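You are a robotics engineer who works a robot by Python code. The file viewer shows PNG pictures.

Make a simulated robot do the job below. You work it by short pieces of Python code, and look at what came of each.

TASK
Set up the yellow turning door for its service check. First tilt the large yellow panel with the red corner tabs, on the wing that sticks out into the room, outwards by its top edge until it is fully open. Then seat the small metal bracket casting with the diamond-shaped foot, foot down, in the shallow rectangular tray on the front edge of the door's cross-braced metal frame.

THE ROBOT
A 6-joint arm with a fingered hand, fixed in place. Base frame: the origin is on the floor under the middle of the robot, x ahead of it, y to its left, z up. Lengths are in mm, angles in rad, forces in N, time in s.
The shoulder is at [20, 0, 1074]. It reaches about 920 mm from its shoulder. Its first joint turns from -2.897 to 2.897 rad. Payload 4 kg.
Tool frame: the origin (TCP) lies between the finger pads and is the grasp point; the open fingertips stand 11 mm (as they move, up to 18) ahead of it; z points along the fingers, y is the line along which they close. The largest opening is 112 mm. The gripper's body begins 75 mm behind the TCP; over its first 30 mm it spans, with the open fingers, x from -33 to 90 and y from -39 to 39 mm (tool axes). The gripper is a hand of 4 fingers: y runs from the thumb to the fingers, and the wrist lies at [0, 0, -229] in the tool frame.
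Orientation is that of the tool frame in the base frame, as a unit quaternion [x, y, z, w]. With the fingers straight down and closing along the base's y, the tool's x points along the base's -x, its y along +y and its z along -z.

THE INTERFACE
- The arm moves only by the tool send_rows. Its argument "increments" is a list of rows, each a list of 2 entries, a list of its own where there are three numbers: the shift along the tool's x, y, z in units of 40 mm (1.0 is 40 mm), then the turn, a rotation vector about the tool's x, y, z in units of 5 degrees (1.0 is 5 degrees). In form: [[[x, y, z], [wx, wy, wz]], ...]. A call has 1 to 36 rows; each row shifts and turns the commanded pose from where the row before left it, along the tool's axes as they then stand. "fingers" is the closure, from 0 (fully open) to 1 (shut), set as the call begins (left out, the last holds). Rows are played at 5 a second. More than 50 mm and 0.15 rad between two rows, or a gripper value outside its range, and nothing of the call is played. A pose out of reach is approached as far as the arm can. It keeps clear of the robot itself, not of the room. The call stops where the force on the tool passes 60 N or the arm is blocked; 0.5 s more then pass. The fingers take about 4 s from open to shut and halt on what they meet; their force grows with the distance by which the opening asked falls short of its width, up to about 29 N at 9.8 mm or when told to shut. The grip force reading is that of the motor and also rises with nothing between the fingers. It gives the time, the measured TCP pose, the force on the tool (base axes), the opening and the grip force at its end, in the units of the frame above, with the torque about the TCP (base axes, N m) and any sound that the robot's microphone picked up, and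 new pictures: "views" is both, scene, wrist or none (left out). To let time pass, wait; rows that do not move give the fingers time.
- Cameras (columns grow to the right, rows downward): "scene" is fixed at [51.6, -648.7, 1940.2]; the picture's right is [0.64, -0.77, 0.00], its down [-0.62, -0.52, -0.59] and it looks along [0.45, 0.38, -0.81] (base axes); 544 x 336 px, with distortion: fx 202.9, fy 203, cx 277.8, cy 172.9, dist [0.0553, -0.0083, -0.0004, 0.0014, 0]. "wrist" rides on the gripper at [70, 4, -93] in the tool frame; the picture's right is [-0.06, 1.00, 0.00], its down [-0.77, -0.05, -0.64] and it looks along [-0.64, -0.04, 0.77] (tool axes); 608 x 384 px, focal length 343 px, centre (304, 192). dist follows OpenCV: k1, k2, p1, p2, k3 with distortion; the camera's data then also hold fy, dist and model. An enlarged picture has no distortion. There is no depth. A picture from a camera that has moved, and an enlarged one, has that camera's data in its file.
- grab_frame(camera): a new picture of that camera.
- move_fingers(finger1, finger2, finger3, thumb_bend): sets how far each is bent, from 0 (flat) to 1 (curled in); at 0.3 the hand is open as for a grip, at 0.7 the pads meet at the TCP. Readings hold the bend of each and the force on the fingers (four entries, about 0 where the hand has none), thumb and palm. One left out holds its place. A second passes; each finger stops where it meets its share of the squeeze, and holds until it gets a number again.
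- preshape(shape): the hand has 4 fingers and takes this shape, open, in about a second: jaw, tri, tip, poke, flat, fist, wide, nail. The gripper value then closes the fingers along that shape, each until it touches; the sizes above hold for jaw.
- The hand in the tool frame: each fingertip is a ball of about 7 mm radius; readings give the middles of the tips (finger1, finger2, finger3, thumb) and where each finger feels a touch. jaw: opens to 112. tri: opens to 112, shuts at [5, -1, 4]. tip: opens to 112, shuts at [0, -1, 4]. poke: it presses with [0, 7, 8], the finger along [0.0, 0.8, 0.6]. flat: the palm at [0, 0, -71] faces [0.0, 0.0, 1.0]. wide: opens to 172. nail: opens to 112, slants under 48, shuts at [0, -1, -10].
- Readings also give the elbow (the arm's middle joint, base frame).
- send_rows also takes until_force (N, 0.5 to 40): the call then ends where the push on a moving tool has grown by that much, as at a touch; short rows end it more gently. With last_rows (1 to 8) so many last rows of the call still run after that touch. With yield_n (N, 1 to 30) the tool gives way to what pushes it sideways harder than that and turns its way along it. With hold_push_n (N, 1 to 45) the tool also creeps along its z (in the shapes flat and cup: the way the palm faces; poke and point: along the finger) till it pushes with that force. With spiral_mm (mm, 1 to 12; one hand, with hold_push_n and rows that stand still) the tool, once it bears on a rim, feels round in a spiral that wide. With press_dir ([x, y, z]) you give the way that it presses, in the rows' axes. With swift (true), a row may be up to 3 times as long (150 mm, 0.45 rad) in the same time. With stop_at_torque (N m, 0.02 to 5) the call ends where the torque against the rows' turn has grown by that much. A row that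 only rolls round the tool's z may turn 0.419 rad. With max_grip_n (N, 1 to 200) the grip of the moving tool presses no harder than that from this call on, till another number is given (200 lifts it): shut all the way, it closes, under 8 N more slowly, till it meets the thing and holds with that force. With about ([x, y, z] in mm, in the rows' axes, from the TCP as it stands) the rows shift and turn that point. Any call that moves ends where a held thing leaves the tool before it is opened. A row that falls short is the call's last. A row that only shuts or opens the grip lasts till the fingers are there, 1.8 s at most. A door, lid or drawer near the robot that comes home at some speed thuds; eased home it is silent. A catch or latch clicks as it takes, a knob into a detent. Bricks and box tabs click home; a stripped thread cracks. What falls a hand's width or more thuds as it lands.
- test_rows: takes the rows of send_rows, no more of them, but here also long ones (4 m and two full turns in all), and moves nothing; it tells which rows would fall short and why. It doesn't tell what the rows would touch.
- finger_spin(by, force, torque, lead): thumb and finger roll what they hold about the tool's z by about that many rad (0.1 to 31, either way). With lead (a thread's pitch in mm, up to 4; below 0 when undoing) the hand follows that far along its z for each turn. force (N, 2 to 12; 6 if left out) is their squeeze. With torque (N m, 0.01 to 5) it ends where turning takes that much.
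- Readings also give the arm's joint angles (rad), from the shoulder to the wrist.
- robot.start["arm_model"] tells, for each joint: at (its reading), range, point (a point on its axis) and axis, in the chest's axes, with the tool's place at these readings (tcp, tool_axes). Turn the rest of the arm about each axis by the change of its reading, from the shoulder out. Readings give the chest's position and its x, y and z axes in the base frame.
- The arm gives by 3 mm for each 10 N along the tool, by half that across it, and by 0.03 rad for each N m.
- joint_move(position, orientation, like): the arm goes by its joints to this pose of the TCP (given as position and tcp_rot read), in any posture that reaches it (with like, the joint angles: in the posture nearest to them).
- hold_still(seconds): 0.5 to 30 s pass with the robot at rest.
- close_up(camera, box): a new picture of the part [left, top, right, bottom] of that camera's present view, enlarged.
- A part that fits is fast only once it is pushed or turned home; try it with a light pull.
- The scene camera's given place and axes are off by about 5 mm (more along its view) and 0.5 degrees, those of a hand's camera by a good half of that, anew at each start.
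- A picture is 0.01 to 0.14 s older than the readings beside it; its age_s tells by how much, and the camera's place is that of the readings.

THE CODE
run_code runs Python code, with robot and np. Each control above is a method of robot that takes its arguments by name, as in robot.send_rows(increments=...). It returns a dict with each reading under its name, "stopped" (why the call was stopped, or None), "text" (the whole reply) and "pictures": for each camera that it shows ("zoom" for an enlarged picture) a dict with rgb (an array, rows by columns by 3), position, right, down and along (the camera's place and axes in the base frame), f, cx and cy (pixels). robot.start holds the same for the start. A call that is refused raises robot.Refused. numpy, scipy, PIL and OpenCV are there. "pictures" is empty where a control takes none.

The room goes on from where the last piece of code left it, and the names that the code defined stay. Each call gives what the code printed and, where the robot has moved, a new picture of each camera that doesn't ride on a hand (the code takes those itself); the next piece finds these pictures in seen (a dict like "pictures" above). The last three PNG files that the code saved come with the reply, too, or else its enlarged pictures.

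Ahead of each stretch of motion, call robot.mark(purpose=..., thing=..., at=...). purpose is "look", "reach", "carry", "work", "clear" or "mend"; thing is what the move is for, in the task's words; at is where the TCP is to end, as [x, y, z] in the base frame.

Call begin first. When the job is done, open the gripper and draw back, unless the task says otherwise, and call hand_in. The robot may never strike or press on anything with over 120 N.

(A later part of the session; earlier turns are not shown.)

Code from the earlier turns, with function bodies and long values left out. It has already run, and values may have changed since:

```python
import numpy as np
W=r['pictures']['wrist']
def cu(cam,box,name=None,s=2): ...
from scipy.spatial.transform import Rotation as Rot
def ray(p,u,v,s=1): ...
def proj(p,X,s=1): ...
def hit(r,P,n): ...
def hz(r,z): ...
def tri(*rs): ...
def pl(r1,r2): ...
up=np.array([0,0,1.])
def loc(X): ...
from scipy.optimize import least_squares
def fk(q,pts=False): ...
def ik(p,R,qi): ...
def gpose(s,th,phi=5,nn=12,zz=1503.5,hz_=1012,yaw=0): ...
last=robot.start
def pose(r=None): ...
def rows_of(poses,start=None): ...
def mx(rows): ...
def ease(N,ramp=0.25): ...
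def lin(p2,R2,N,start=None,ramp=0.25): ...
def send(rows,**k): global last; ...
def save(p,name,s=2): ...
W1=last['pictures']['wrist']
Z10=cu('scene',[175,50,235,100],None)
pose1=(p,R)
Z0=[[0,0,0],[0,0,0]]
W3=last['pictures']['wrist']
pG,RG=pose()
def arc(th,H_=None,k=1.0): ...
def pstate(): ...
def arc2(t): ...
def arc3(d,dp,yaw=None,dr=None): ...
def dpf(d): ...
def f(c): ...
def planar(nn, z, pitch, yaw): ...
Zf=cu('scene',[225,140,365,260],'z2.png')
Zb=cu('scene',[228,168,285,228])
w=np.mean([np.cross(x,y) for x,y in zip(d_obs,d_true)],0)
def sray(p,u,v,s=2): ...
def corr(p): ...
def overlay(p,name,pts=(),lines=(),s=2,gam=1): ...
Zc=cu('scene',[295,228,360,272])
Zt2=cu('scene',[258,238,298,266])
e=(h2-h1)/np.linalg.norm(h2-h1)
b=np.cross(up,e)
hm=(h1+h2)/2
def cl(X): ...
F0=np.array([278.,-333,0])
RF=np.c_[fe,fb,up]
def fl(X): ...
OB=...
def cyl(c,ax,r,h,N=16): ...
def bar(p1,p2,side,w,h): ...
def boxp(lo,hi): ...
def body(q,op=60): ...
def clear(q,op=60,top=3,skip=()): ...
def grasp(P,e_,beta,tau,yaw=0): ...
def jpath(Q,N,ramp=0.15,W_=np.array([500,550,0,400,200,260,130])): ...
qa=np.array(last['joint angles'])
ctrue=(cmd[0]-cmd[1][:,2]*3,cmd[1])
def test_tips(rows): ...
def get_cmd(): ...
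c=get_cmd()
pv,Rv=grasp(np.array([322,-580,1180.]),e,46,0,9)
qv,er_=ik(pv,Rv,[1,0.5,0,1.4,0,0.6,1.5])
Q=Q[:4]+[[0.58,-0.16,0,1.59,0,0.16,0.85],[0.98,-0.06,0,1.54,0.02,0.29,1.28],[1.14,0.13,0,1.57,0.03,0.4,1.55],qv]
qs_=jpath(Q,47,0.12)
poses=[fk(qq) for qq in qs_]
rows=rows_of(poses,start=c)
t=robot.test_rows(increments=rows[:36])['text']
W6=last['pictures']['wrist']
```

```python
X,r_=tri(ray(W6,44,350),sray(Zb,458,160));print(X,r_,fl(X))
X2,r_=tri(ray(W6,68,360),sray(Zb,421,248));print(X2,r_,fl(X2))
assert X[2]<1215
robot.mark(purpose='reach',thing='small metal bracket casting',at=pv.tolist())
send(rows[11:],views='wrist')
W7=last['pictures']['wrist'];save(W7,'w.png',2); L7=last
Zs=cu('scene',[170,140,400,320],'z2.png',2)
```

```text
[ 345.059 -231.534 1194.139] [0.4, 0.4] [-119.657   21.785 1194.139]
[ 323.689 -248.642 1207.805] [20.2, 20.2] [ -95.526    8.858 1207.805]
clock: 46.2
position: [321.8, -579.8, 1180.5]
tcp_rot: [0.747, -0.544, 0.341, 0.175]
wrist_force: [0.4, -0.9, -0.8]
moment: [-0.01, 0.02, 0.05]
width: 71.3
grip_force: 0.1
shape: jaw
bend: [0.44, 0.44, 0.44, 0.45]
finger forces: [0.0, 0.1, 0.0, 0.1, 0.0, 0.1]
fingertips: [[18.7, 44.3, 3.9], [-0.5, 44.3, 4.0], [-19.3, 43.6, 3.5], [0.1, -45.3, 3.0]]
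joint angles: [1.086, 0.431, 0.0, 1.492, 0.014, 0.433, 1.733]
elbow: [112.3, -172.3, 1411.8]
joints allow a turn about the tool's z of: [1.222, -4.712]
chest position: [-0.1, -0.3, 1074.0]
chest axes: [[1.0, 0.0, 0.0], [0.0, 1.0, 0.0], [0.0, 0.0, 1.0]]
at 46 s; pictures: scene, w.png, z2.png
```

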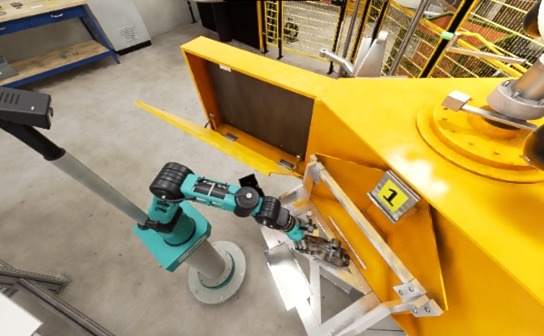

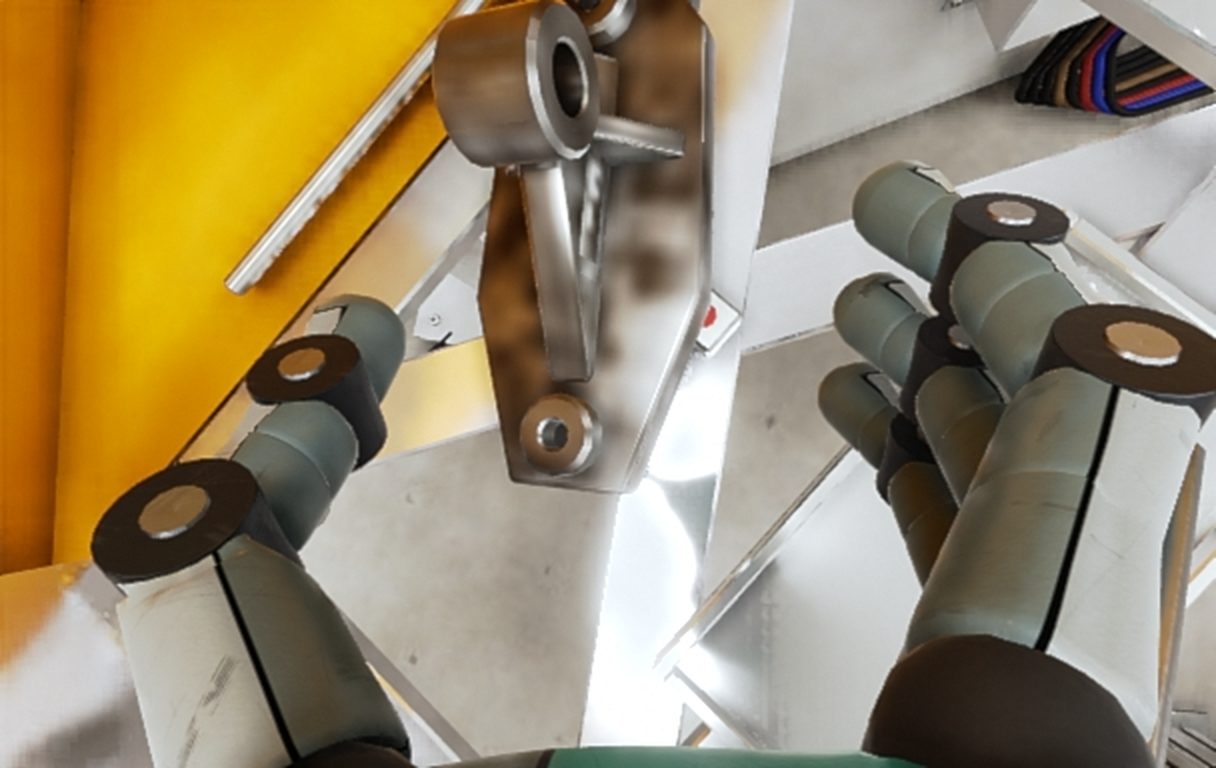

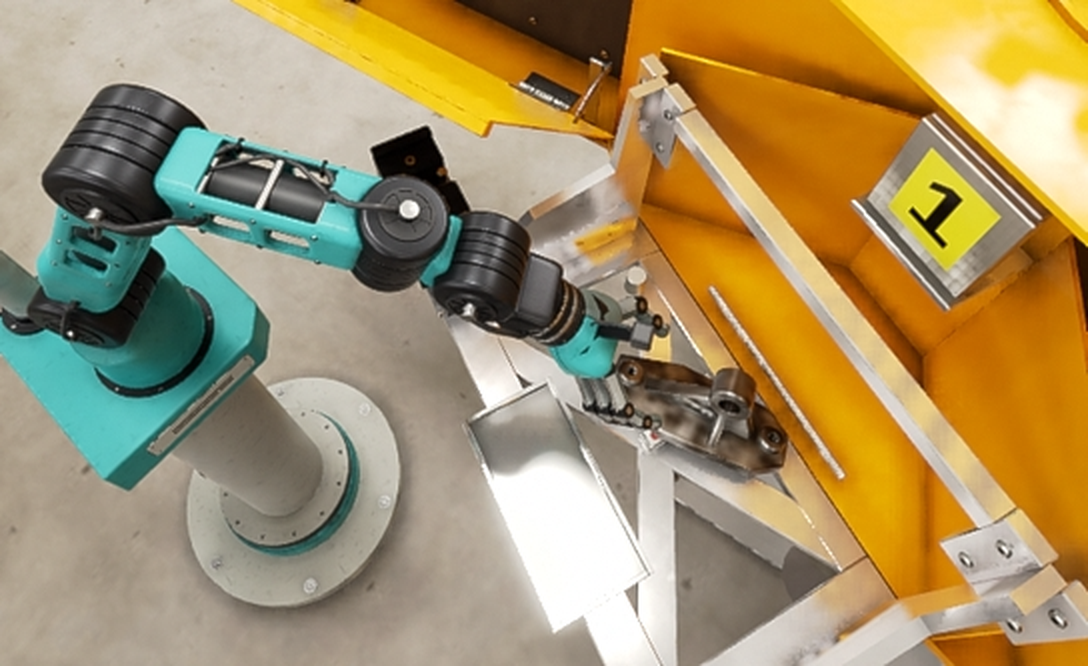

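```python
Wa=cu('wrist',[200,0,390,120]);Wb=cu('wrist',[200,130,400,256]);Sc=cu('scene',[285,205,340,258])
p,R=pose();tips7=[p+R@np.array(t) for t in last['fingertips']]
overlay(Wa,'z1.png',s=2,gam=0.8);overlay(Wb,'z2.png',s=2);overlay(corr(Sc),'z3.png',tips7,s=3,gam=0.7)
print([proj(corr(Sc),X,3) for X in tips7],[proj(W7,X,2) for X in tips7])
print('hole',tri(ray(W7,552,433,2),sray(Zc,376,248,3)))
print('bore',tri(ray(W7,567,78,2),sray(Zc,966,470,3)))
print('tray',tri(ray(W7,655,662,2),sray(Zt2,745,45,2)))
print('rod',tri(ray(W7,234,288,2),sray(Zf,735,427,2)))
print('block',tri(ray(W7,741,316,2),sray(Zc,478,742,3)))
```

```text
[array([818.287, 880.01 ]), array([741.847, 867.624]), array([668.878, 851.27 ]), array([857.449, 425.06 ])] [array([876.305, 230.718]), array([855.304, 331.792]), array([835.676, 414.423]), array([341.263, 358.44 ])]
hole (array([ 348.648, -559.139, 1081.281]), [0.9, 0.9])
bore (array([ 376.295, -664.104, 1096.556]), [1.8, 1.8])
tray (array([ 296.219, -488.102, 1041.551]), [1.1, 1.1])
rod (array([ 521.486, -571.077, 1021.133]), [0.2, 0.2])
block (array([ 304.213, -621.182, 1026.211]), [0.8, 0.8])
at 46 s; pictures: z1.png, z2.png, z3.png
```

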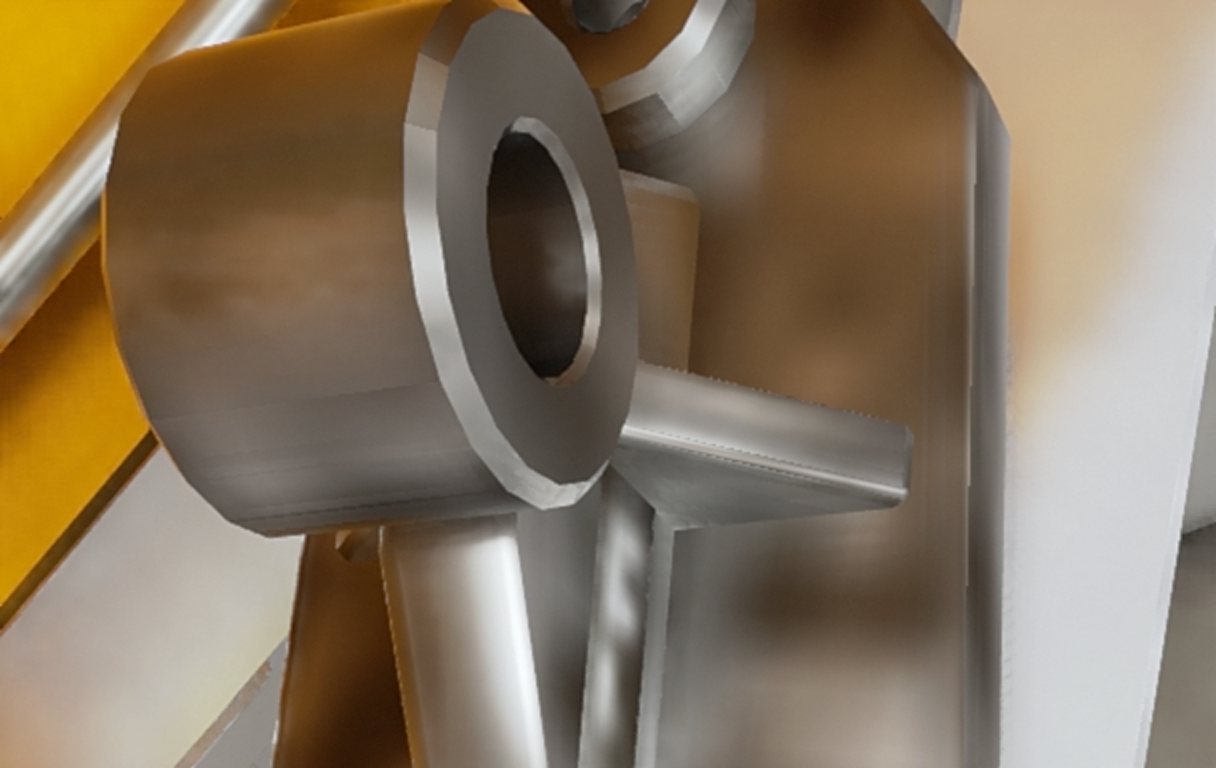

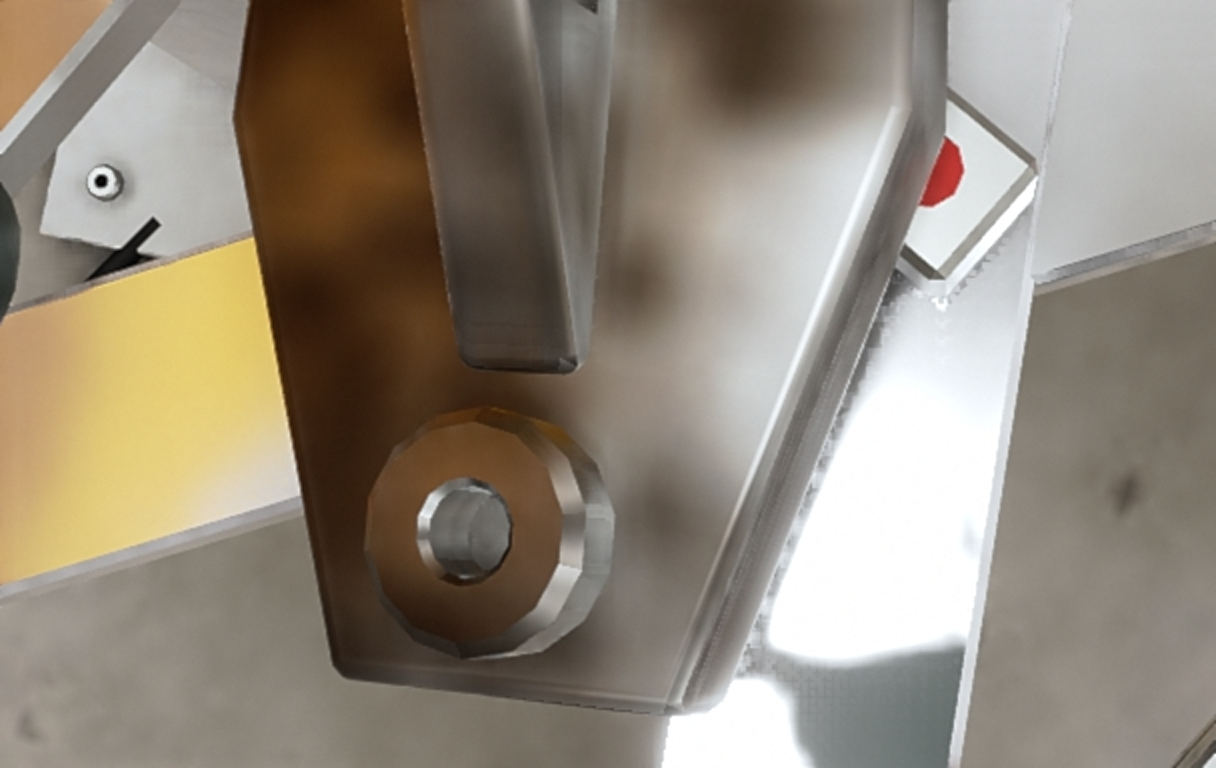

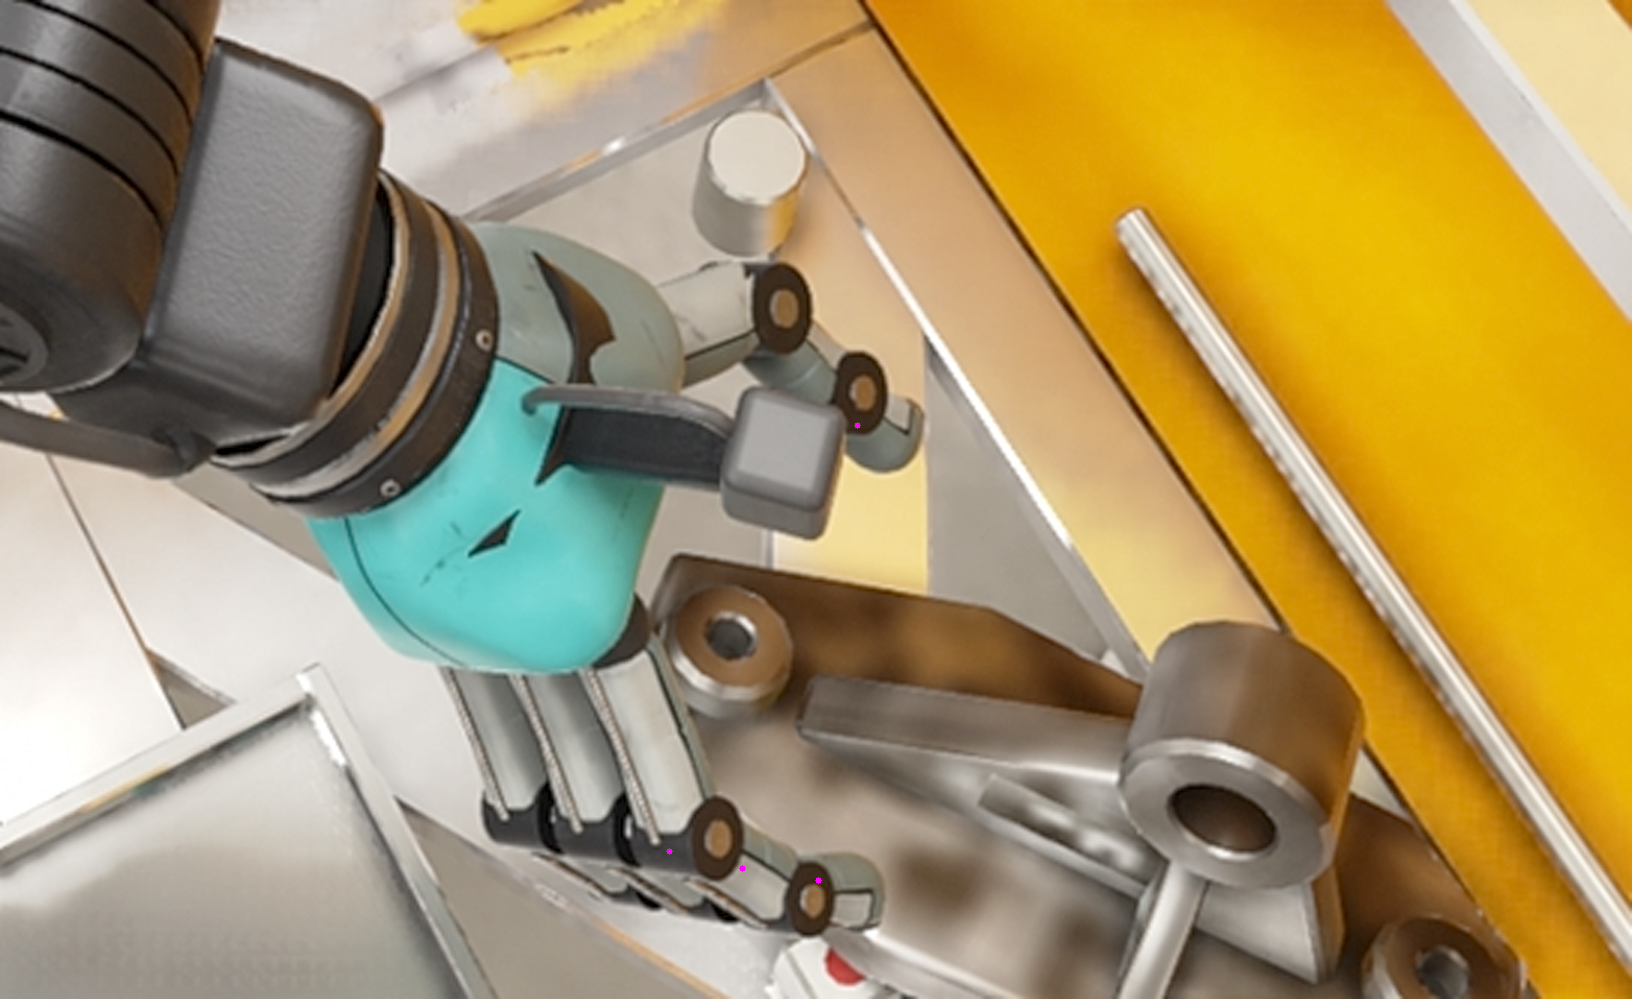

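```python
for Wk,(p,R) in ((W,pose(robot.start)),(W1,pose1),(W3,(pG,RG)),(W7,pose(L7)),(Wa,pose(L7)),(Wb,pose(L7))):
    print(R.T@(Wk['position']-p),R.T@Wk['right'],R.T@Wk['along'],Wk['age_s'])
print(fk(np.array(L7['joint angles'])),pose(L7),pv,Rv)
```

```text
[ 70.1   3.2 -91.9] [-0.064  0.998  0.   ] [-0.64  -0.042  0.767] 0.096
[ 69.182   3.554 -93.073] [-0.063  0.998  0.002] [-0.641 -0.042  0.767] 0.114
[ 69.52    4.553 -94.111] [-0.064  0.998 -0.003] [-0.64  -0.039  0.768] 0.12
[ 71.039   6.428 -92.336] [-0.064  0.998  0.001] [-0.641 -0.042  0.766] 0.105
[ 71.039   6.428 -92.336] [-0.064  0.998  0.001] [-0.641 -0.042  0.766] 0.105
[ 71.039   6.428 -92.336] [-0.064  0.998  0.001] [-0.641 -0.042  0.766] 0.105
(array([ 321.226, -580.33 , 1181.395]), array([[ 0.176, -0.931,  0.318],
       [-0.693, -0.347, -0.632],
       [ 0.699, -0.109, -0.707]])) (array([ 321.8, -579.8, 1180.5]), array([[ 0.176, -0.931,  0.319],
       [-0.693, -0.347, -0.632],
       [ 0.699, -0.109, -0.706]])) [ 322. -580. 1180.] [[ 0.174 -0.932  0.318]
 [-0.698 -0.345 -0.628]
 [ 0.695 -0.113 -0.71 ]]
at 46 s; pictures: none, as the robot has not moved
```

```python
Rcam=np.c_[[-0.064,0.998,0],[-0.7657,-0.0493,-0.6414],[-0.6401,-0.0415,0.7672]];U_,_,V_=np.linalg.svd(Rcam);Rcam=U_@V_
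def wcam(pic,hp,x):
    p,R=hp;q=dict(pic);Rr=R@Rot.from_rotvec(x[3:6]).as_matrix()@Rcam
    q['position']=p+R@(np.array([70,4,-93.])+x[:3]);q['right'],q['down'],q['along']=Rr.T;return q
def scam(pic,x):
    q=dict(pic);Rr=Rot.from_rotvec(x[3:6]).as_matrix();q['position']=pic['position']+x[:3]
    for k in('right','down','along'):q[k]=Rr@pic[k]
    return q
hp7=(np.array([321.6,-580.0,1180.5]),pose(L7)[1])
def rp(c,X,uv,s,sig):  # residual in mm
    o,d=ray(c,*uv,s);v=(X-o)-d*((X-o)@d);return [v@c['right']/sig,v@c['down']/sig]
def rc(c,C,nv,r,uvs,s,sig):
    t=np.linspace(0,2*np.pi,181);u=np.cross(nv,[0.1,0.9,0.3]);u/=np.linalg.norm(u);v=np.cross(nv,u)
    P2=proj(c,C+r*(np.outer(np.cos(t),u)+np.outer(np.sin(t),v)),s);k=((C-c['position'])@c['along'])/c['f']/s;out=[]
    mid=(P2[1:]+P2[:-1])/2
    for uv in uvs:
        i=np.argmin(np.linalg.norm(mid-uv,axis=1));d=P2[i+1]-P2[i];d/=np.linalg.norm(d);w_=np.array(uv)-P2[i];out.append((d[0]*w_[1]-d[1]*w_[0])*k/sig)
    return out
names='L hb e1 w1 e2 w2 e3 w3 e4 w4 eb lb hz rb rf ro rh zf'.split()
m0=[84,9,-102,20,-31,40,71,36,102,17,24,16,55,10,19,21,12,1005]
Rc0=np.c_[e,b,up]
def unpack(x):
    m=dict(zip(names,x[18:]));Rk=Rot.from_rotvec(x[15:18]).as_matrix()@Rc0;return x[:6],x[6:12],x[12:15],Rk,m
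I3=(np.zeros(3),np.eye(3))
def res(x):
    xs,xw,Pk,Rk,m=unpack(x);K=lambda *v:Pk+Rk@np.array(v);r=list(xs[:3]/5)+list(xs[3:]/0.008)+list(xw[:3]/2.5)+list(xw[3:]/0.005)
    w7,wa,wb=[wcam(k,hp7,xw) for k in(W7,Wa,Wb)];zc,sc,z10=[scam(k,xs) for k in(Zc,Sc,Z10)];wt=wcam(W7,I3,xw)
    for X,uv in (([19,44.2,4],(899,208)),([0,44.2,4],(875,313)),([-19,44.2,4],(857,399)),([0,-45.3,3],(360,337)),([19,35,4],(838,210)),([0,-36,3],(412,338))): r+=rp(wt,np.array(X),uv,2,1.0)
    for X,uv in (([19,44.2,4],(845,890)),([0,-45.3,3],(883,434))): r+=rp(sc,hp7[0]+hp7[1]@X,uv,3,0.8)
    for X,uv in (([-19,35,4],(704,222)),([0,-36,3],(703,443))): r+=rp(z10,pose1[0]+pose1[1]@X,uv,2,1.5)
    r+=rp(wb,K(-m['L'],0,m['hb']),(465,531),2,.3)+rp(zc,K(-m['L'],0,m['hb']),(376,247),3,.3)+rp(zc,K(m['L'],0,m['hb']),(1233,655),3,.3)
    for i,sg,c_,uv,s in ((1,-1,zc,(228,345),3),(2,-1,zc,(553,618),3),(3,-1,zc,(1100,855),3),(4,-1,zc,(1290,830),3),(1,1,zc,(312,152),3),(2,1,zc,(692,218),3),(3,1,zc,(1200,475),3),(4,1,zc,(1328,645),3),(1,-1,wb,(675,700),2),(2,-1,wb,(905,108),2),(1,1,wb,(337,668),2),(2,1,wb,(237,118),2),(3,-1,wa,(972,78),2)):
        r+=rp(c_,K(m['e%d'%i],sg*m['w%d'%i],0),uv,s,1.0)
    Bf=K(m['eb'],-m['lb'],m['hz']);bb=Rk[:,1];ch=m['ro']-m['rf']
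    r+=rc(wa,Bf,bb,m['rf'],[(497,11),(448,67),(436,128),(447,290),(493,430),(553,484),(610,455),(638,330),(622,175),(565,52)],2,.4)
    r+=rc(wa,Bf+bb*ch,bb,m['ro'],[(420,52),(405,122),(415,290),(438,385),(503,488),(542,508)],2,.4)
    r+=rc(wa,Bf+bb*(2*m['lb']-ch),bb,m['ro'],[(150,68),(120,115),(104,190),(122,350),(148,425),(228,520)],2,.4)
    r+=rc(wa,Bf,bb,m['rb'],[(520,116),(487,190),(490,260),(508,330),(560,385),(590,355),(601,290),(575,165)],2,.4)
    r+=rc(zc,Bf,bb,m['rb'],[(900,452),(920,428),(960,423),(1005,442),(1032,480),(1022,508),(985,521),(940,510),(908,482)],3,.6)
    r+=rc(zc,Bf,bb,m['rf'],[(850,440),(870,405),(915,390),(970,393),(1025,418),(1070,458),(1088,500),(1070,535),(1010,552),(945,543),(885,505)],3,.6)
    r+=rc(zc,Bf+bb*(2*m['lb']-ch),bb,m['ro'],[(890,265),(920,240),(970,230),(1030,238),(1085,268),(1125,310)],3,.6)
    r+=rc(wb,K(-m['L'],0,m['hb']),Rk[:,2],m['rh'],[(500,420),(455,425),(415,447),(383,490),(367,535),(385,600),(420,640),(465,651),(510,640),(545,610),(561,565),(558,502),(535,450)],2,.5)
    r+=rc(zc,K(-m['L'],0,m['hb']),Rk[:,2],m['rh'],[(305,235),(330,197),(372,187),(420,205),(446,250),(440,285),(400,310),(350,303),(315,272)],3,.7)
    zf=m['zf'];r+=[(zf-1005)/10]
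    r+=rp(wb,hz(ray(zc,413,718,3),zf),(1033,280),2,.8)+rp(w7,hz(ray(zc,626,846,3),zf),(756,249),2,.8)
    A_,B_=hz(ray(sc,865,0,3),zf),hz(ray(sc,1290,630,3),zf);nn=np.cross(up,B_-A_);nn/=np.linalg.norm(nn)
    r+=[(hz(ray(w7,*uv,2),zf)-A_)@nn/2 for uv in((180,452),(440,145))]
    return np.array(r)
x0=np.r_[np.zeros(3),w,np.zeros(6),hm-up*5,e*-0.2,m0]
sol=least_squares(res,x0,loss='soft_l1',x_scale=np.r_[[1]*3,[.002]*3,[1]*3,[.002]*3,[1]*3,[.01]*3,[1]*len(m0)],diff_step=None)
xs,xw,Pk,Rk,m=unpack(sol.x);print(sol.cost,len(sol.fun),xs,xw,Pk,Rk,{k:round(v,1) for k,v in m.items()},sep='\n');print(sol.fun.round(1))
Bc=Pk+Rk@[m['eb'],0,m['hz']];print('boss',Bc)
print('tray',tri(ray(wcam(W7,hp7,xw),655,662,2),ray(scam(Sc,xs),318,663,3)))
```

```text
21.19309437232516
149
[-0.659  2.347 -1.825  0.009  0.001  0.002]
[-1.318 -1.541 -1.356  0.     0.    -0.003]
[ 372.095 -633.646 1041.436]
[[ 0.232  0.937  0.26 ]
 [-0.973  0.224  0.06 ]
 [-0.002 -0.267  0.964]]
{'L': np.float64(83.1), 'hb': np.float64(12.6), 'e1': np.float64(-101.4), 'w1': np.float64(23.7), 'e2': np.float64(-29.9), 'w2': np.float64(46.9), 'e3': np.float64(71.6), 'w3': np.float64(41.6), 'e4': np.float64(101.3), 'w4': np.float64(19.8), 'eb': np.float64(25.6), 'lb': np.float64(18.1), 'hz': np.float64(53.3), 'rb': np.float64(11.9), 'rf': np.float64(20.8), 'ro': np.float64(22.8), 'rh': np.float64(13.4), 'zf': np.float64(1014.0)}
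[-0.1  0.5 -0.4  1.2  0.1  0.2 -0.5 -0.6 -0.5  0.1  0.  -0.6  0.1  0.2
  0.2 -0.1  0.  -0.6  0.2  0.7  0.2  0.4  0.2  0.1  0.7 -0.3 -0.2 -0.5
  0.1 -0.2 -0.1  0.3  0.1  1.3 -0.6  0.6  0.1 -0.2  0.5 -1.1 -0.4 -0.4
  0.1  0.2 -0.1 -0.   0.4 -0.4  0.1  0.2 -1.1  0.3  0.1  0.   0.4  0.8
  0.6  0.   0.2 -0.2  0.2 -0.3  0.3 -0.6  0.2 -0.2 -0.   0.4 -0.8 -0.3
  0.1  0.2 -0.3  0.5  0.3  0.2  0.3 -0.6 -0.3 -0.1 -0.3  0.1  0.3  0.4
 -0.3  0.3 -0.5  0.4  0.5  0.3  0.7  0.4 -0.1 -0.3  0.1  0.1 -1.2 -1.1
  0.5  1.3 -0.8 -1.8 -1.1  0.2  0.9  0.3 -1.  -0.8 -0.4 -0.1  1.1  0.5
 -1.3 -0.8  0.1  0.6  0.  -1.1 -0.5  0.2  1.4 -0.7 -1.5 -1.5  0.  -0.2
  0.7  0.5  0.6  0.7 -0.5 -1.3 -0.2  0.1 -0.7 -0.1  0.8  0.5  0.3 -0.1
  0.2  0.3  0.9  0.3  1.4  0.2  0.4  0.6  0.3]
boss [ 391.932 -655.381 1092.744]
tray (array([ 297.819, -479.396, 1024.744]), [0.9, 0.9])
at 46 s; pictures: none, as the robot has not moved
```

```python
St=cu('scene',[255,238,320,315]);St1=cu('scene',[258,238,298,266]);St2=cu('scene',[278,286,318,314])
overlay(St1,'z1.png',gam=2.5);overlay(St2,'z2.png',gam=4)
OB['block']=(F0,RF,[-155,-22,985],[-22,65,1212]);OB['frame']=(F0,RF,[0,-40,960],[490,320,1016])
OB['hub']=(F0,RF,[-110,335,1000],[1200,600,1525])
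ek=Rk[:,0].copy();ek[2]=0;ek/=np.linalg.norm(ek)
Tc=np.array([201.,-565,1030]);Rt=RF.copy()
for yaw in (0,4,8):
  for beta in (35,40,45):
    _,Rg2=grasp(Bc,ek,beta,15.5,yaw);pg2=Bc-Rg2[:,2]*4
    qq,er_=ik(pg2,Rg2,[1,0.8,0,1,0,0.6,1.5]);print(yaw,beta,qq.round(2),round(er_),clear(qq,40))
    qq,er_=ik(Tc+Rt@Rk.T@(pg2-Pk),Rt@Rk.T@Rg2,[1.2,0.5,0,1.5,0.5,0.6,1.5]);print('    place',qq.round(2),round(er_),clear(qq,40))
```

```text
0 35 [0.83 0.82 0.   1.2  0.57 0.22 1.53] 0 [(-3, 'j5', 'side1b'), (10, 'j5', 'panel'), (16, 'fore', 'side1b')]
    place [0.92 0.59 0.   1.72 0.81 0.15 2.21] 0 [(-2, 'j5', 'block'), (11, 'fore', 'block'), (27, 'j5', 'side1b')]
0 40 [0.84 0.85 0.   1.09 0.59 0.38 1.48] 0 [(5, 'j5', 'panel'), (8, 'j5', 'side1b'), (10, 'fore', 'panel')]
    place [0.95 0.58 0.   1.67 0.75 0.25 2.16] 0 [(14, 'j5', 'block'), (26, 'fore', 'block'), (39, 'j5', 'side1b')]
0 45 [0.84 0.89 0.   0.94 0.63 0.55 1.41] 0 [(5, 'fore', 'panel'), (6, 'j5', 'panel'), (19, 'j5', 'side1b')]
    place [0.98 0.57 0.   1.62 0.69 0.36 2.12] 0 [(32, 'j5', 'block'), (42, 'fore', 'block'), (43, 'fing', 'frame')]
4 35 [0.87 0.79 0.   1.25 0.47 0.2  1.54] 0 [(4, 'j5', 'side1b'), (19, 'j5', 'block'), (23, 'fore', 'block')]
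    place [0.94 0.56 0.   1.78 0.73 0.08 2.22] 0 [(-1, 'j5', 'block'), (15, 'fore', 'block'), (39, 'fing', 'frame')]
4 40 [0.87 0.81 0.   1.14 0.49 0.36 1.5 ] 0 [(16, 'j5', 'panel'), (17, 'j5', 'side1b'), (22, 'fore', 'panel')]
    place [0.97 0.54 0.   1.74 0.66 0.18 2.18] 0 [(17, 'j5', 'block'), (30, 'fore', 'block'), (40, 'fing', 'frame')]
4 45 [0.87 0.85 0.   1.01 0.51 0.53 1.46] 0 [(15, 'j5', 'panel'), (17, 'fore', 'panel'), (28, 'j5', 'side1b')]
    place [1.01 0.53 0.   1.68 0.6  0.29 2.14] 0 [(37, 'j5', 'block'), (41, 'fing', 'frame'), (47, 'fore', 'block')]
8 35 [0.91 0.76 0.   1.28 0.37 0.19 1.54] 0 [(16, 'j5', 'side1b'), (23, 'j5', 'block'), (28, 'fore', 'block')]
    place [0.98 0.52 0.   1.84 0.65 0.   2.22] 0 [(2, 'j5', 'block'), (19, 'fore', 'block'), (38, 'fing', 'frame')]
8 40 [0.91 0.78 0.   1.18 0.38 0.35 1.52] 0 [(27, 'j5', 'side1b'), (29, 'j5', 'panel'), (35, 'fore', 'panel')]
    place [1.01 0.51 0.   1.79 0.58 0.11 2.18] 0 [(22, 'j5', 'block'), (34, 'fore', 'block'), (38, 'fing', 'frame')]
8 45 [0.91 0.82 0.   1.06 0.4  0.51 1.49] 0 [(29, 'j5', 'panel'), (30, 'fore', 'panel'), (38, 'j5', 'side1b')]
    place [1.04 0.5  0.   1.74 0.52 0.22 2.15] 0 [(39, 'fing', 'frame'), (41, 'j5', 'block'), (51, 'fore', 'block')]
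at 46 s; pictures: z1.png, z2.png
```

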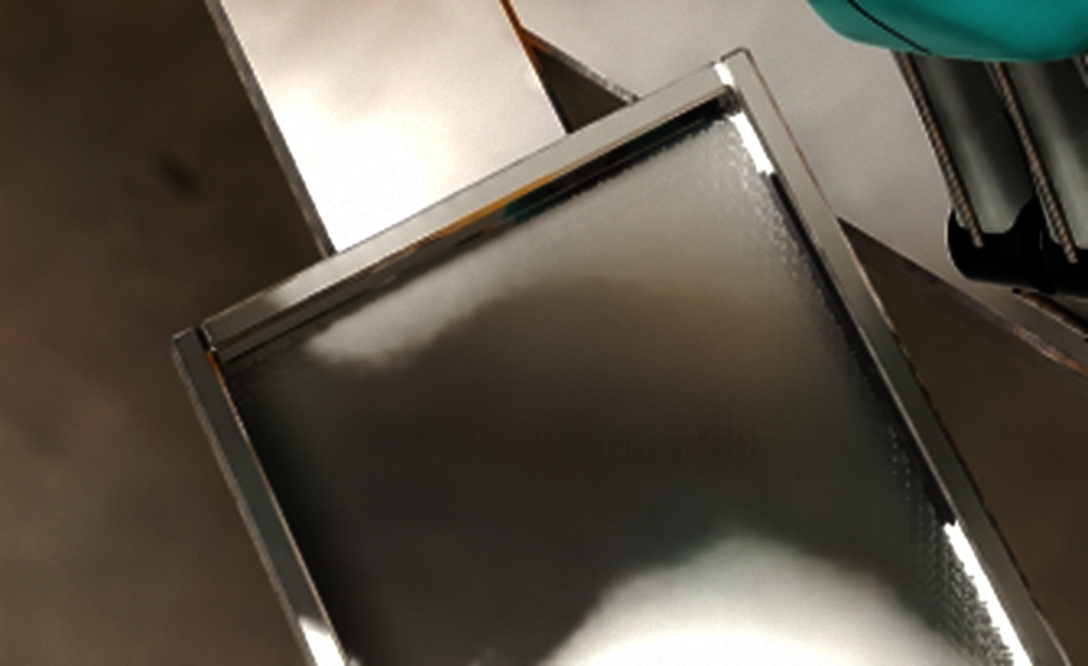

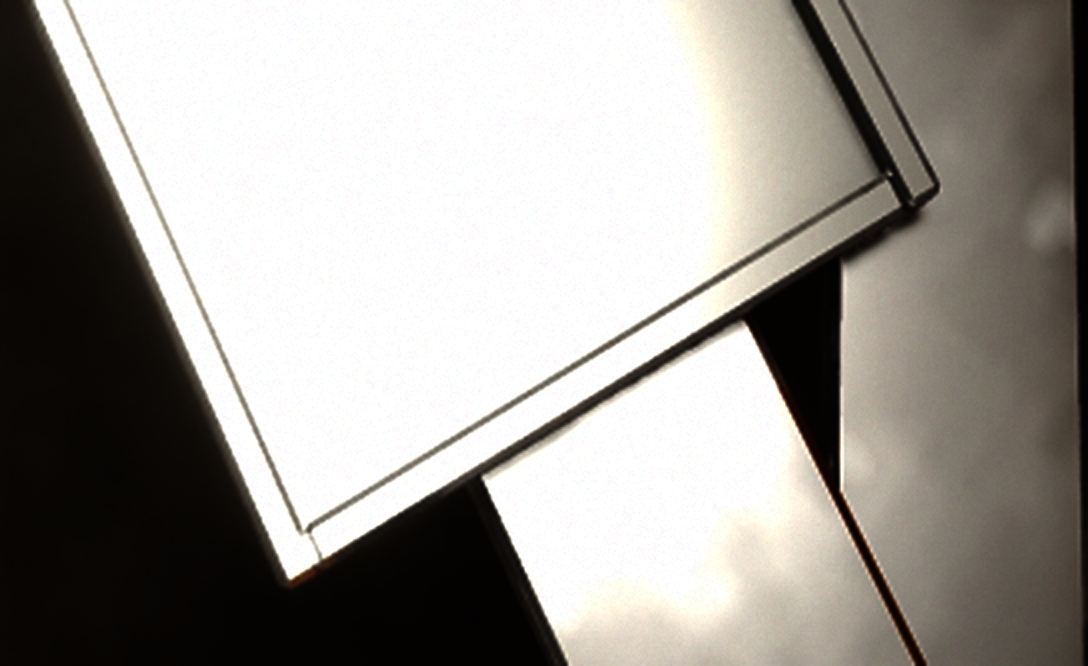

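```python
zt=1025
TI=np.array([hz(ray(scam(k,xs),*uv,2),zt) for k,uv in ((St1,(213,351)),(St1,(729,88)),(St2,(885,175)),(St2,(305,528)))]);Tc=TI.mean(0)
te=(TI[2]+TI[3]-TI[0]-TI[1])/2;tb_=(TI[1]+TI[2]-TI[0]-TI[3])/2;print(TI,Tc,np.linalg.norm(te),np.linalg.norm(tb_),te/np.linalg.norm(te),tb_/np.linalg.norm(tb_))
te/=np.linalg.norm(te);Rt=np.c_[te,np.cross(up,te),up]
_,Rg2=grasp(Bc,ek,45,14.5,9);pg2=Bc-Rg2[:,2]*4
def bez(P,N,ramp=0.25):
    from math import comb
    k=len(P)-1;return [sum(comb(k,i)*t**i*(1-t)**(k-i)*np.array(P[i]) for i in range(k+1)) for t in ease(N,ramp)]
def check(poses,op,skip=()):
    qq=np.array(last['joint angles']);out=[]
    for p,R in poses:
        qq,er_=ik(p,R,qq);out.append(clear(qq,op,1,skip)[0]+((round(er_),) if er_>0.5 else ()))
    print(out)
c=get_cmd();ppre=pg2-Rg2[:,2]*25
Rpre=grasp(Bc,ek,45,13.5,10)[1]
poses=[(p,R) for p,(_,R) in zip(bez([c[0],pg2-Rg2[:,2]*65,ppre],12),lin(ppre,Rpre,12,start=c))]
check(poses+[(pg2,Rg2)],72);print([(R.T@(Bc-p)).round() for p,R in poses])
rows=rows_of(poses,start=c);print(robot.test_rows(increments=rows)['text'])
```

```text
[[ 195.746 -439.903 1025.   ]
 [ 291.319 -481.61  1025.   ]
 [ 204.237 -679.616 1025.   ]
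 [ 109.214 -638.501 1025.   ]] [ 200.129 -559.908 1025.   ] 216.46969575291166 103.90686115215576 [-0.401 -0.916  0.   ] [ 0.917 -0.399  0.   ]
[(52, 'j6', 'rim'), (48, 'j5', 'rim'), (34, 'j5', 'rim'), (21, 'j5', 'rim'), (13, 'j5', 'rim'), (9, 'j5', 'rim'), (11, 'j5', 'rim'), (15, 'j5', 'rim'), (19, 'j5', 'panel'), (20, 'j5', 'panel'), (21, 'j5', 'panel'), (21, 'j5', 'panel'), (34, 'j5', 'panel')]
[array([  3., -28., 129.]), array([  3., -25., 122.]), array([  3., -19., 110.]), array([  3., -14.,  97.]), array([ 2., -9., 85.]), array([ 2., -5., 74.]), array([ 1., -2., 63.]), array([ 1., -0., 53.]), array([ 0.,  1., 43.]), array([-0.,  1., 35.]), array([-0.,  1., 30.]), array([-0.,  1., 29.])]
every row is in reach
fingertips at the last pose, as now bent (base frame): [[354.0, -666.0, 1129.0], [347.0, -653.0, 1116.0], [341.0, -641.0, 1102.0], [430.0, -622.0, 1106.0]]
at 46 s; pictures: scene
```

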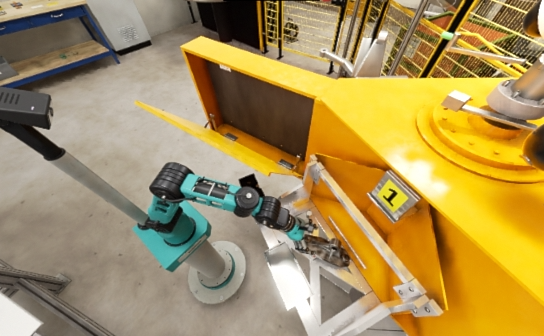

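```python
Ps=bez([c[0],pg2-Rg2[:,2]*65,ppre],12);As=bez([[46,0,9],[40,0,12],[43.5,10.5,10.5]],12)
poses=[(p,grasp(Bc,ek,*A_)[1]) for p,A_ in zip(Ps,As)]
def check(poses,op,skip=()):
    qq=np.array(last['joint angles']);out=[]
    for p,R in poses:
        qq,er_=ik(p,R,qq);out.append(clear(qq,op,1,skip)[0]+((round(er_),) if er_>0.5 else ()))
    print(out);return min(o[0] for o in out)
mn=check(poses,72)
rows=rows_of(poses,start=c);t=robot.test_rows(increments=rows)['text'];print(t)
if mn>=30 and t.startswith('every'):
    robot.mark(purpose='reach',thing='small metal bracket casting',at=ppre.tolist())
    send(rows,views='wrist');cmd=poses[-1];L8=last;W8=last['pictures']['wrist']
    def hand():
        p,R=pose();p2,R2=fk(np.array(last['joint angles']));return (p+p2)/2,R
    def circ(C,u,v,r): return [C+r*(np.cos(t)*u+np.sin(t)*v) for t in np.linspace(0,2*np.pi,37)]
    def model(Pk,Rk):
        K=lambda *v:Pk+Rk@np.array(v);e_,b_,u_=Rk.T
        ft=[K(m['e%d'%i],s*m['w%d'%i],0) for i,s in((1,1),(2,1),(3,1),(4,1),(4,-1),(3,-1),(2,-1),(1,-1),(1,1))]
        return [ft]+[circ(K(m['eb'],s*(m['lb']-2),m['hz']),e_,u_,m['ro']) for s in(1,-1)]+[circ(K(m['eb'],-m['lb'],m['hz']),e_,u_,m['rb'])]+[circ(K(s*m['L'],0,m['hb']),e_,b_,m['rh']) for s in(1,-1)]
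    hp8=hand();overlay(wcam(W8,hp8,xw),'w.png',[],model(Pk,Rk))
    Zs=cu('scene',[200,150,380,290]);overlay(scam(Zs,xs),'z2.png',[],model(Pk,Rk))
```

```text
[(51, 'j6', 'rim'), (51, 'j5', 'rim'), (43, 'j5', 'rim'), (36, 'j5', 'rim'), (32, 'j5', 'rim'), (29, 'j5', 'rim'), (27, 'j5', 'rim'), (27, 'j5', 'rim'), (29, 'j5', 'rim'), (30, 'j5', 'rim'), (31, 'j5', 'rim'), (32, 'j5', 'panel')]
every row is in reach
fingertips at the last pose, as now bent (base frame): [[353.0, -666.0, 1127.0], [348.0, -654.0, 1113.0], [342.0, -642.0, 1100.0], [430.0, -621.0, 1109.0]]
at 46 s; pictures: scene
```

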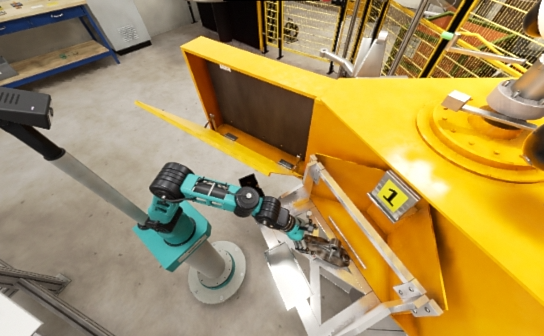

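```python
def boxlines(nm):
    o,R,lo,hi=OB[nm];import itertools
    V=[np.array(v) for v in itertools.product(*zip(lo,hi))]
    return [[o+R@u,o+R@v] for u,v in itertools.combinations(V,2) if (u!=v).sum()==1]
overlay(scam(Zf,xs),'z1.png',[],sum([boxlines(k) for k in('panel','rim','block','side1b')],[]))
As=bez([[46,0,9],[38,-1,13],[43,10,11]],12)
poses=[(p,grasp(Bc,ek,*A_)[1]) for p,A_ in zip(Ps,As)];mn=check(poses,72)
```

```text
[(52, 'j6', 'rim'), (52, 'j5', 'rim'), (46, 'j5', 'rim'), (40, 'j5', 'rim'), (37, 'j5', 'rim'), (35, 'j5', 'rim'), (33, 'j5', 'rim'), (33, 'j5', 'rim'), (32, 'j5', 'rim'), (33, 'j5', 'rim'), (33, 'j5', 'rim'), (34, 'j5', 'rim')]
at 46 s; pictures: z1.png
```

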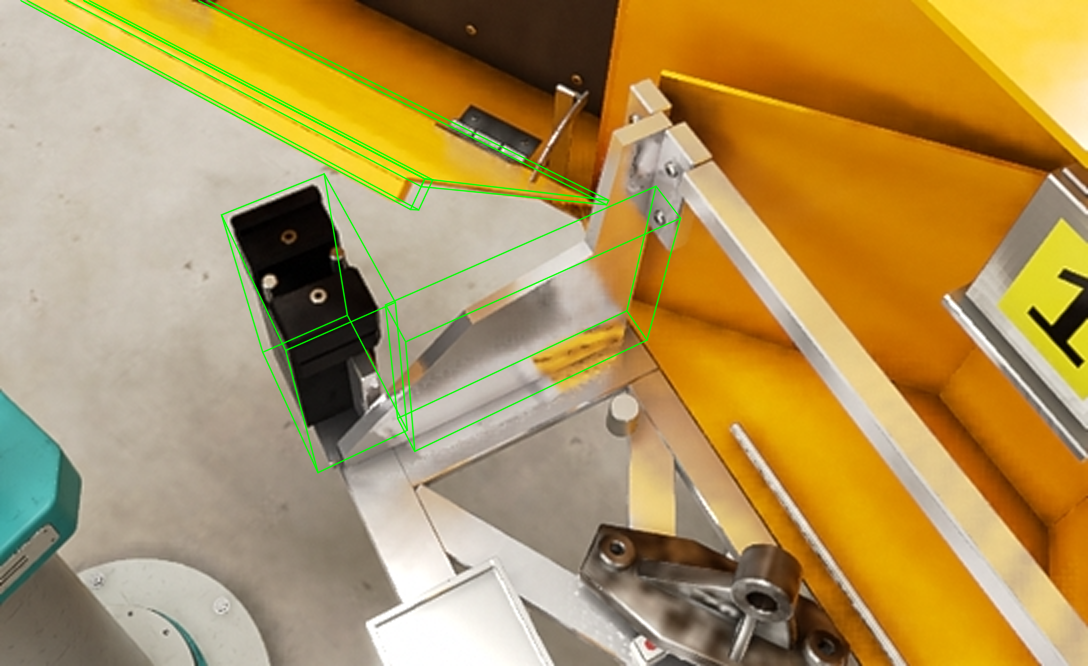

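```python
def hand():
    p,R=pose();p2,R2=fk(np.array(last['joint angles']));return (p+p2-up*0.6)/2,R
def circ(C,u,v,r): return [C+r*(np.cos(t)*u+np.sin(t)*v) for t in np.linspace(0,2*np.pi,37)]
def model(Pk,Rk):
    K=lambda *v:Pk+Rk@np.array(v);e_,b_,u_=Rk.T
    ft=[K(m['e%d'%i],s*m['w%d'%i],0) for i,s in((1,1),(2,1),(3,1),(4,1),(4,-1),(3,-1),(2,-1),(1,-1),(1,1))]
    return [ft]+[circ(K(m['eb'],s*(m['lb']-2),m['hz']),e_,u_,m['ro']) for s in(1,-1)]+[circ(K(m['eb'],-m['lb'],m['hz']),e_,u_,m['rb'])]+[circ(K(s*m['L'],0,m['hb']),e_,b_,m['rh']) for s in(1,-1)]
rows=rows_of(poses,start=c);t=robot.test_rows(increments=rows)['text'];assert t.startswith('every')
robot.mark(purpose='reach',thing='small metal bracket casting',at=ppre.tolist())
send(rows,views='wrist');cmd=poses[-1];L8=last;W8=last['pictures']['wrist']
hp8=hand();print(hp8[0],cmd[0]);overlay(wcam(W8,hp8,xw),'w.png',[],model(Pk,Rk))
Zs=cu('scene',[200,150,380,290]);overlay(scam(Zs,xs),'z2.png',[],model(Pk,Rk))
```

```text
clock: 49.0
position: [387.6, -634.9, 1113.5]
tcp_rot: [0.764, -0.512, 0.313, 0.237]
wrist_force: [0.9, -0.8, 0.6]
moment: [-0.02, -0.02, -0.01]
width: 71.3
grip_force: 0.0
shape: jaw
bend: [0.44, 0.44, 0.44, 0.45]
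finger forces: [0.0, 0.0, 0.0, 0.1, 0.0, 0.0]
fingertips: [[18.7, 44.3, 3.9], [-0.5, 44.3, 4.0], [-19.3, 43.6, 3.5], [0.1, -45.3, 3.0]]
joint angles: [0.96, 0.703, 0.0, 1.244, 0.216, 0.4, 1.623]
elbow: [179.2, -228.0, 1346.5]
joints allow a turn about the tool's z of: [1.396, -4.538]
chest position: [-0.1, -0.3, 1074.0]
chest axes: [[1.0, 0.0, 0.0], [0.0, 1.0, 0.0], [0.0, 0.0, 1.0]]
[ 388.074 -634.482 1113.013] [ 387.889 -635.524 1113.488]
at 49 s; pictures: scene, w.png, z2.png
```

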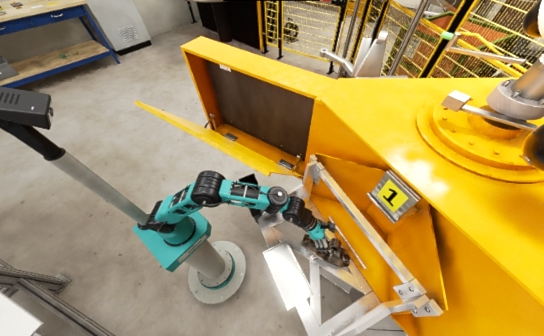

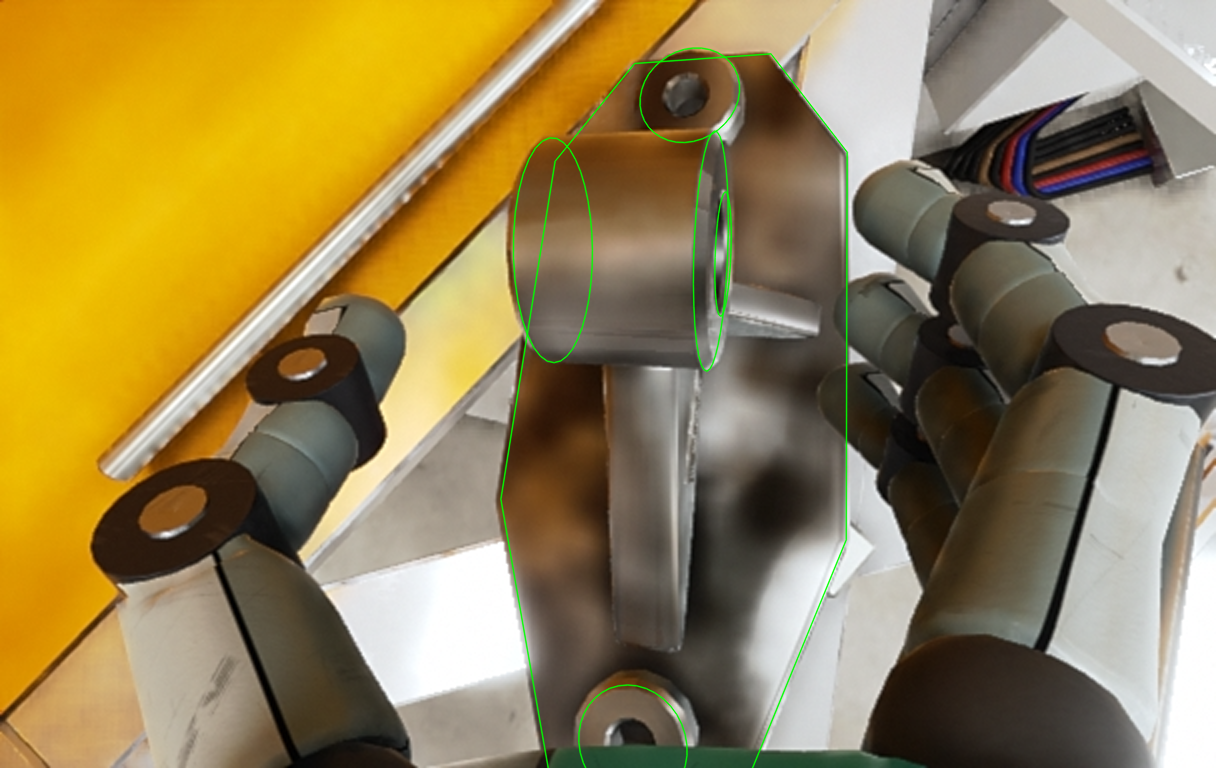

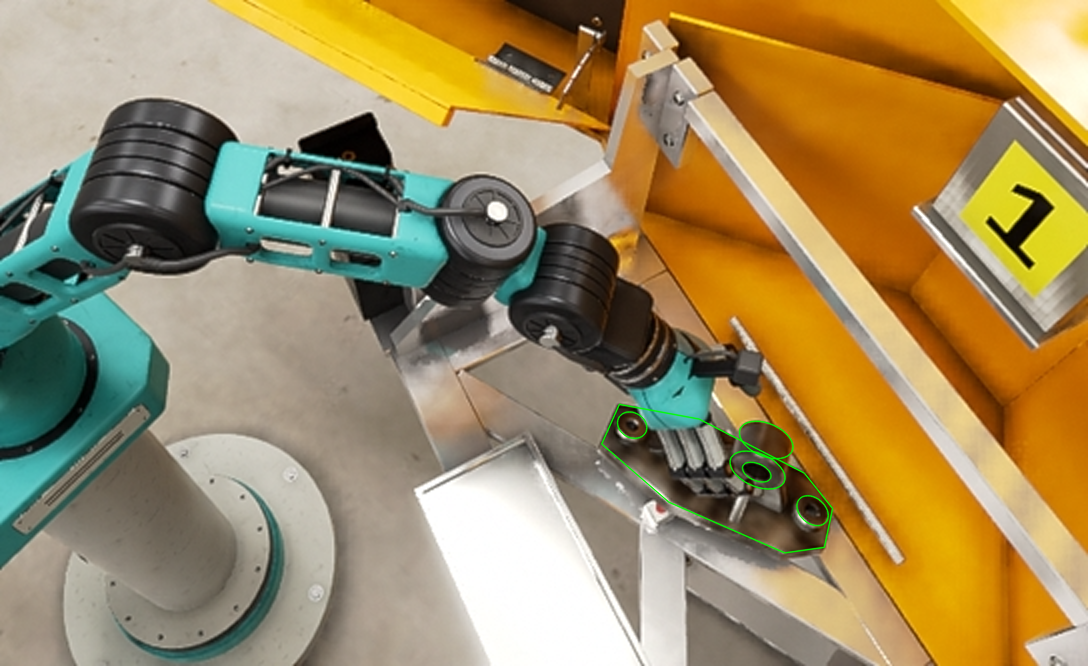

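```python
tg=(pg2-Rg2[:,2]*0.5,Rg2);poses=lin(*tg,6,start=cmd,ramp=0.3);mn=check(poses,60);assert mn>25
robot.mark(purpose='reach',thing='small metal bracket casting',at=tg[0].tolist())
send(rows_of(poses,start=cmd),fingers=0.5,views='wrist');cmd=tg
hp9=hand();W9=last['pictures']['wrist'];off=hp9[1].T@(Bc-hp9[0]);print('boss in tool',off);overlay(wcam(W9,hp9,xw),'z1.png',[],model(Pk,Rk))
if np.abs(off-[0,0,4.5]).max()<2.5:
    send([Z0]*6,fingers=1.0,views='wrist');W10=last['pictures']['wrist'];hp10=hand()
    overlay(wcam(W10,hp10,xw),'w.png',[],model(Pk,Rk))
    Zs=cu('scene',[290,222,365,277]);overlay(scam(Zs,xs),'z2.png',[],model(Pk,Rk),gam=0.7)
```

```text
[(34, 'j5', 'rim'), (34, 'j5', 'panel'), (33, 'j5', 'panel'), (33, 'j5', 'panel'), (33, 'j5', 'panel'), (34, 'j5', 'panel')]
clock: 50.7
position: [391.2, -650.9, 1095.3]
tcp_rot: [0.773, -0.511, 0.266, 0.267]
wrist_force: [0.2, -0.3, -0.2]
moment: [0.02, 0.01, 0.0]
width: 54.9
grip_force: 0.1
shape: jaw
bend: [0.5, 0.5, 0.5, 0.51]
finger forces: [0.0, 0.0, 0.0, 0.0, 0.0, 0.0]
fingertips: [[18.4, 35.1, 3.4], [-0.5, 34.2, 4.1], [-19.2, 33.8, 3.9], [0.0, -35.0, 3.1]]
joint angles: [0.925, 0.805, 0.0, 1.086, 0.349, 0.504, 1.522]
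elbow: [204.5, -245.8, 1317.6]
joints allow a turn about the tool's z of: [1.396, -4.538]
chest position: [-0.1, -0.3, 1074.0]
chest axes: [[1.0, 0.0, 0.0], [0.0, 1.0, 0.0], [0.0, 0.0, 1.0]]
boss in tool [1.695 0.682 4.682]
clock: 54.0
position: [390.9, -651.5, 1093.1]
tcp_rot: [0.773, -0.511, 0.264, 0.267]
wrist_force: [3.0, -0.4, -0.7]
mean force: [0.98, -0.62, 0.11]
moment: [0.01, 0.1, -0.05]
width: 26.1
grip_force: 29.2
shape: jaw
bend: [0.61, 0.71, 0.61, 0.6]
finger forces: [7.7, 8.1, 8.3, 0.0, 26.3, 0.1]
fingertips: [[19.0, 19.7, 3.4], [-0.6, 6.1, 2.2], [-18.2, 19.9, 2.5], [-0.4, -19.0, 0.8]]
touch: [[18.7, 15.3, 2.7], [-1.4, 16.0, -9.9], [-19.1, 15.0, 3.1], [0.7, -21.1, -3.6]]
joint angles: [0.923, 0.81, 0.0, 1.08, 0.354, 0.508, 1.518]
elbow: [205.6, -242.4, 1316.2]
joints allow a turn about the tool's z of: [1.396, -4.538]
chest position: [-0.0, -0.4, 1074.0]
chest axes: [[1.0, 0.0, -0.0001], [0.0, 1.0, 0.0001], [0.0001, -0.0001, 1.0]]
at 54 s; pictures: scene, z1.png, w.png, z2.png
```

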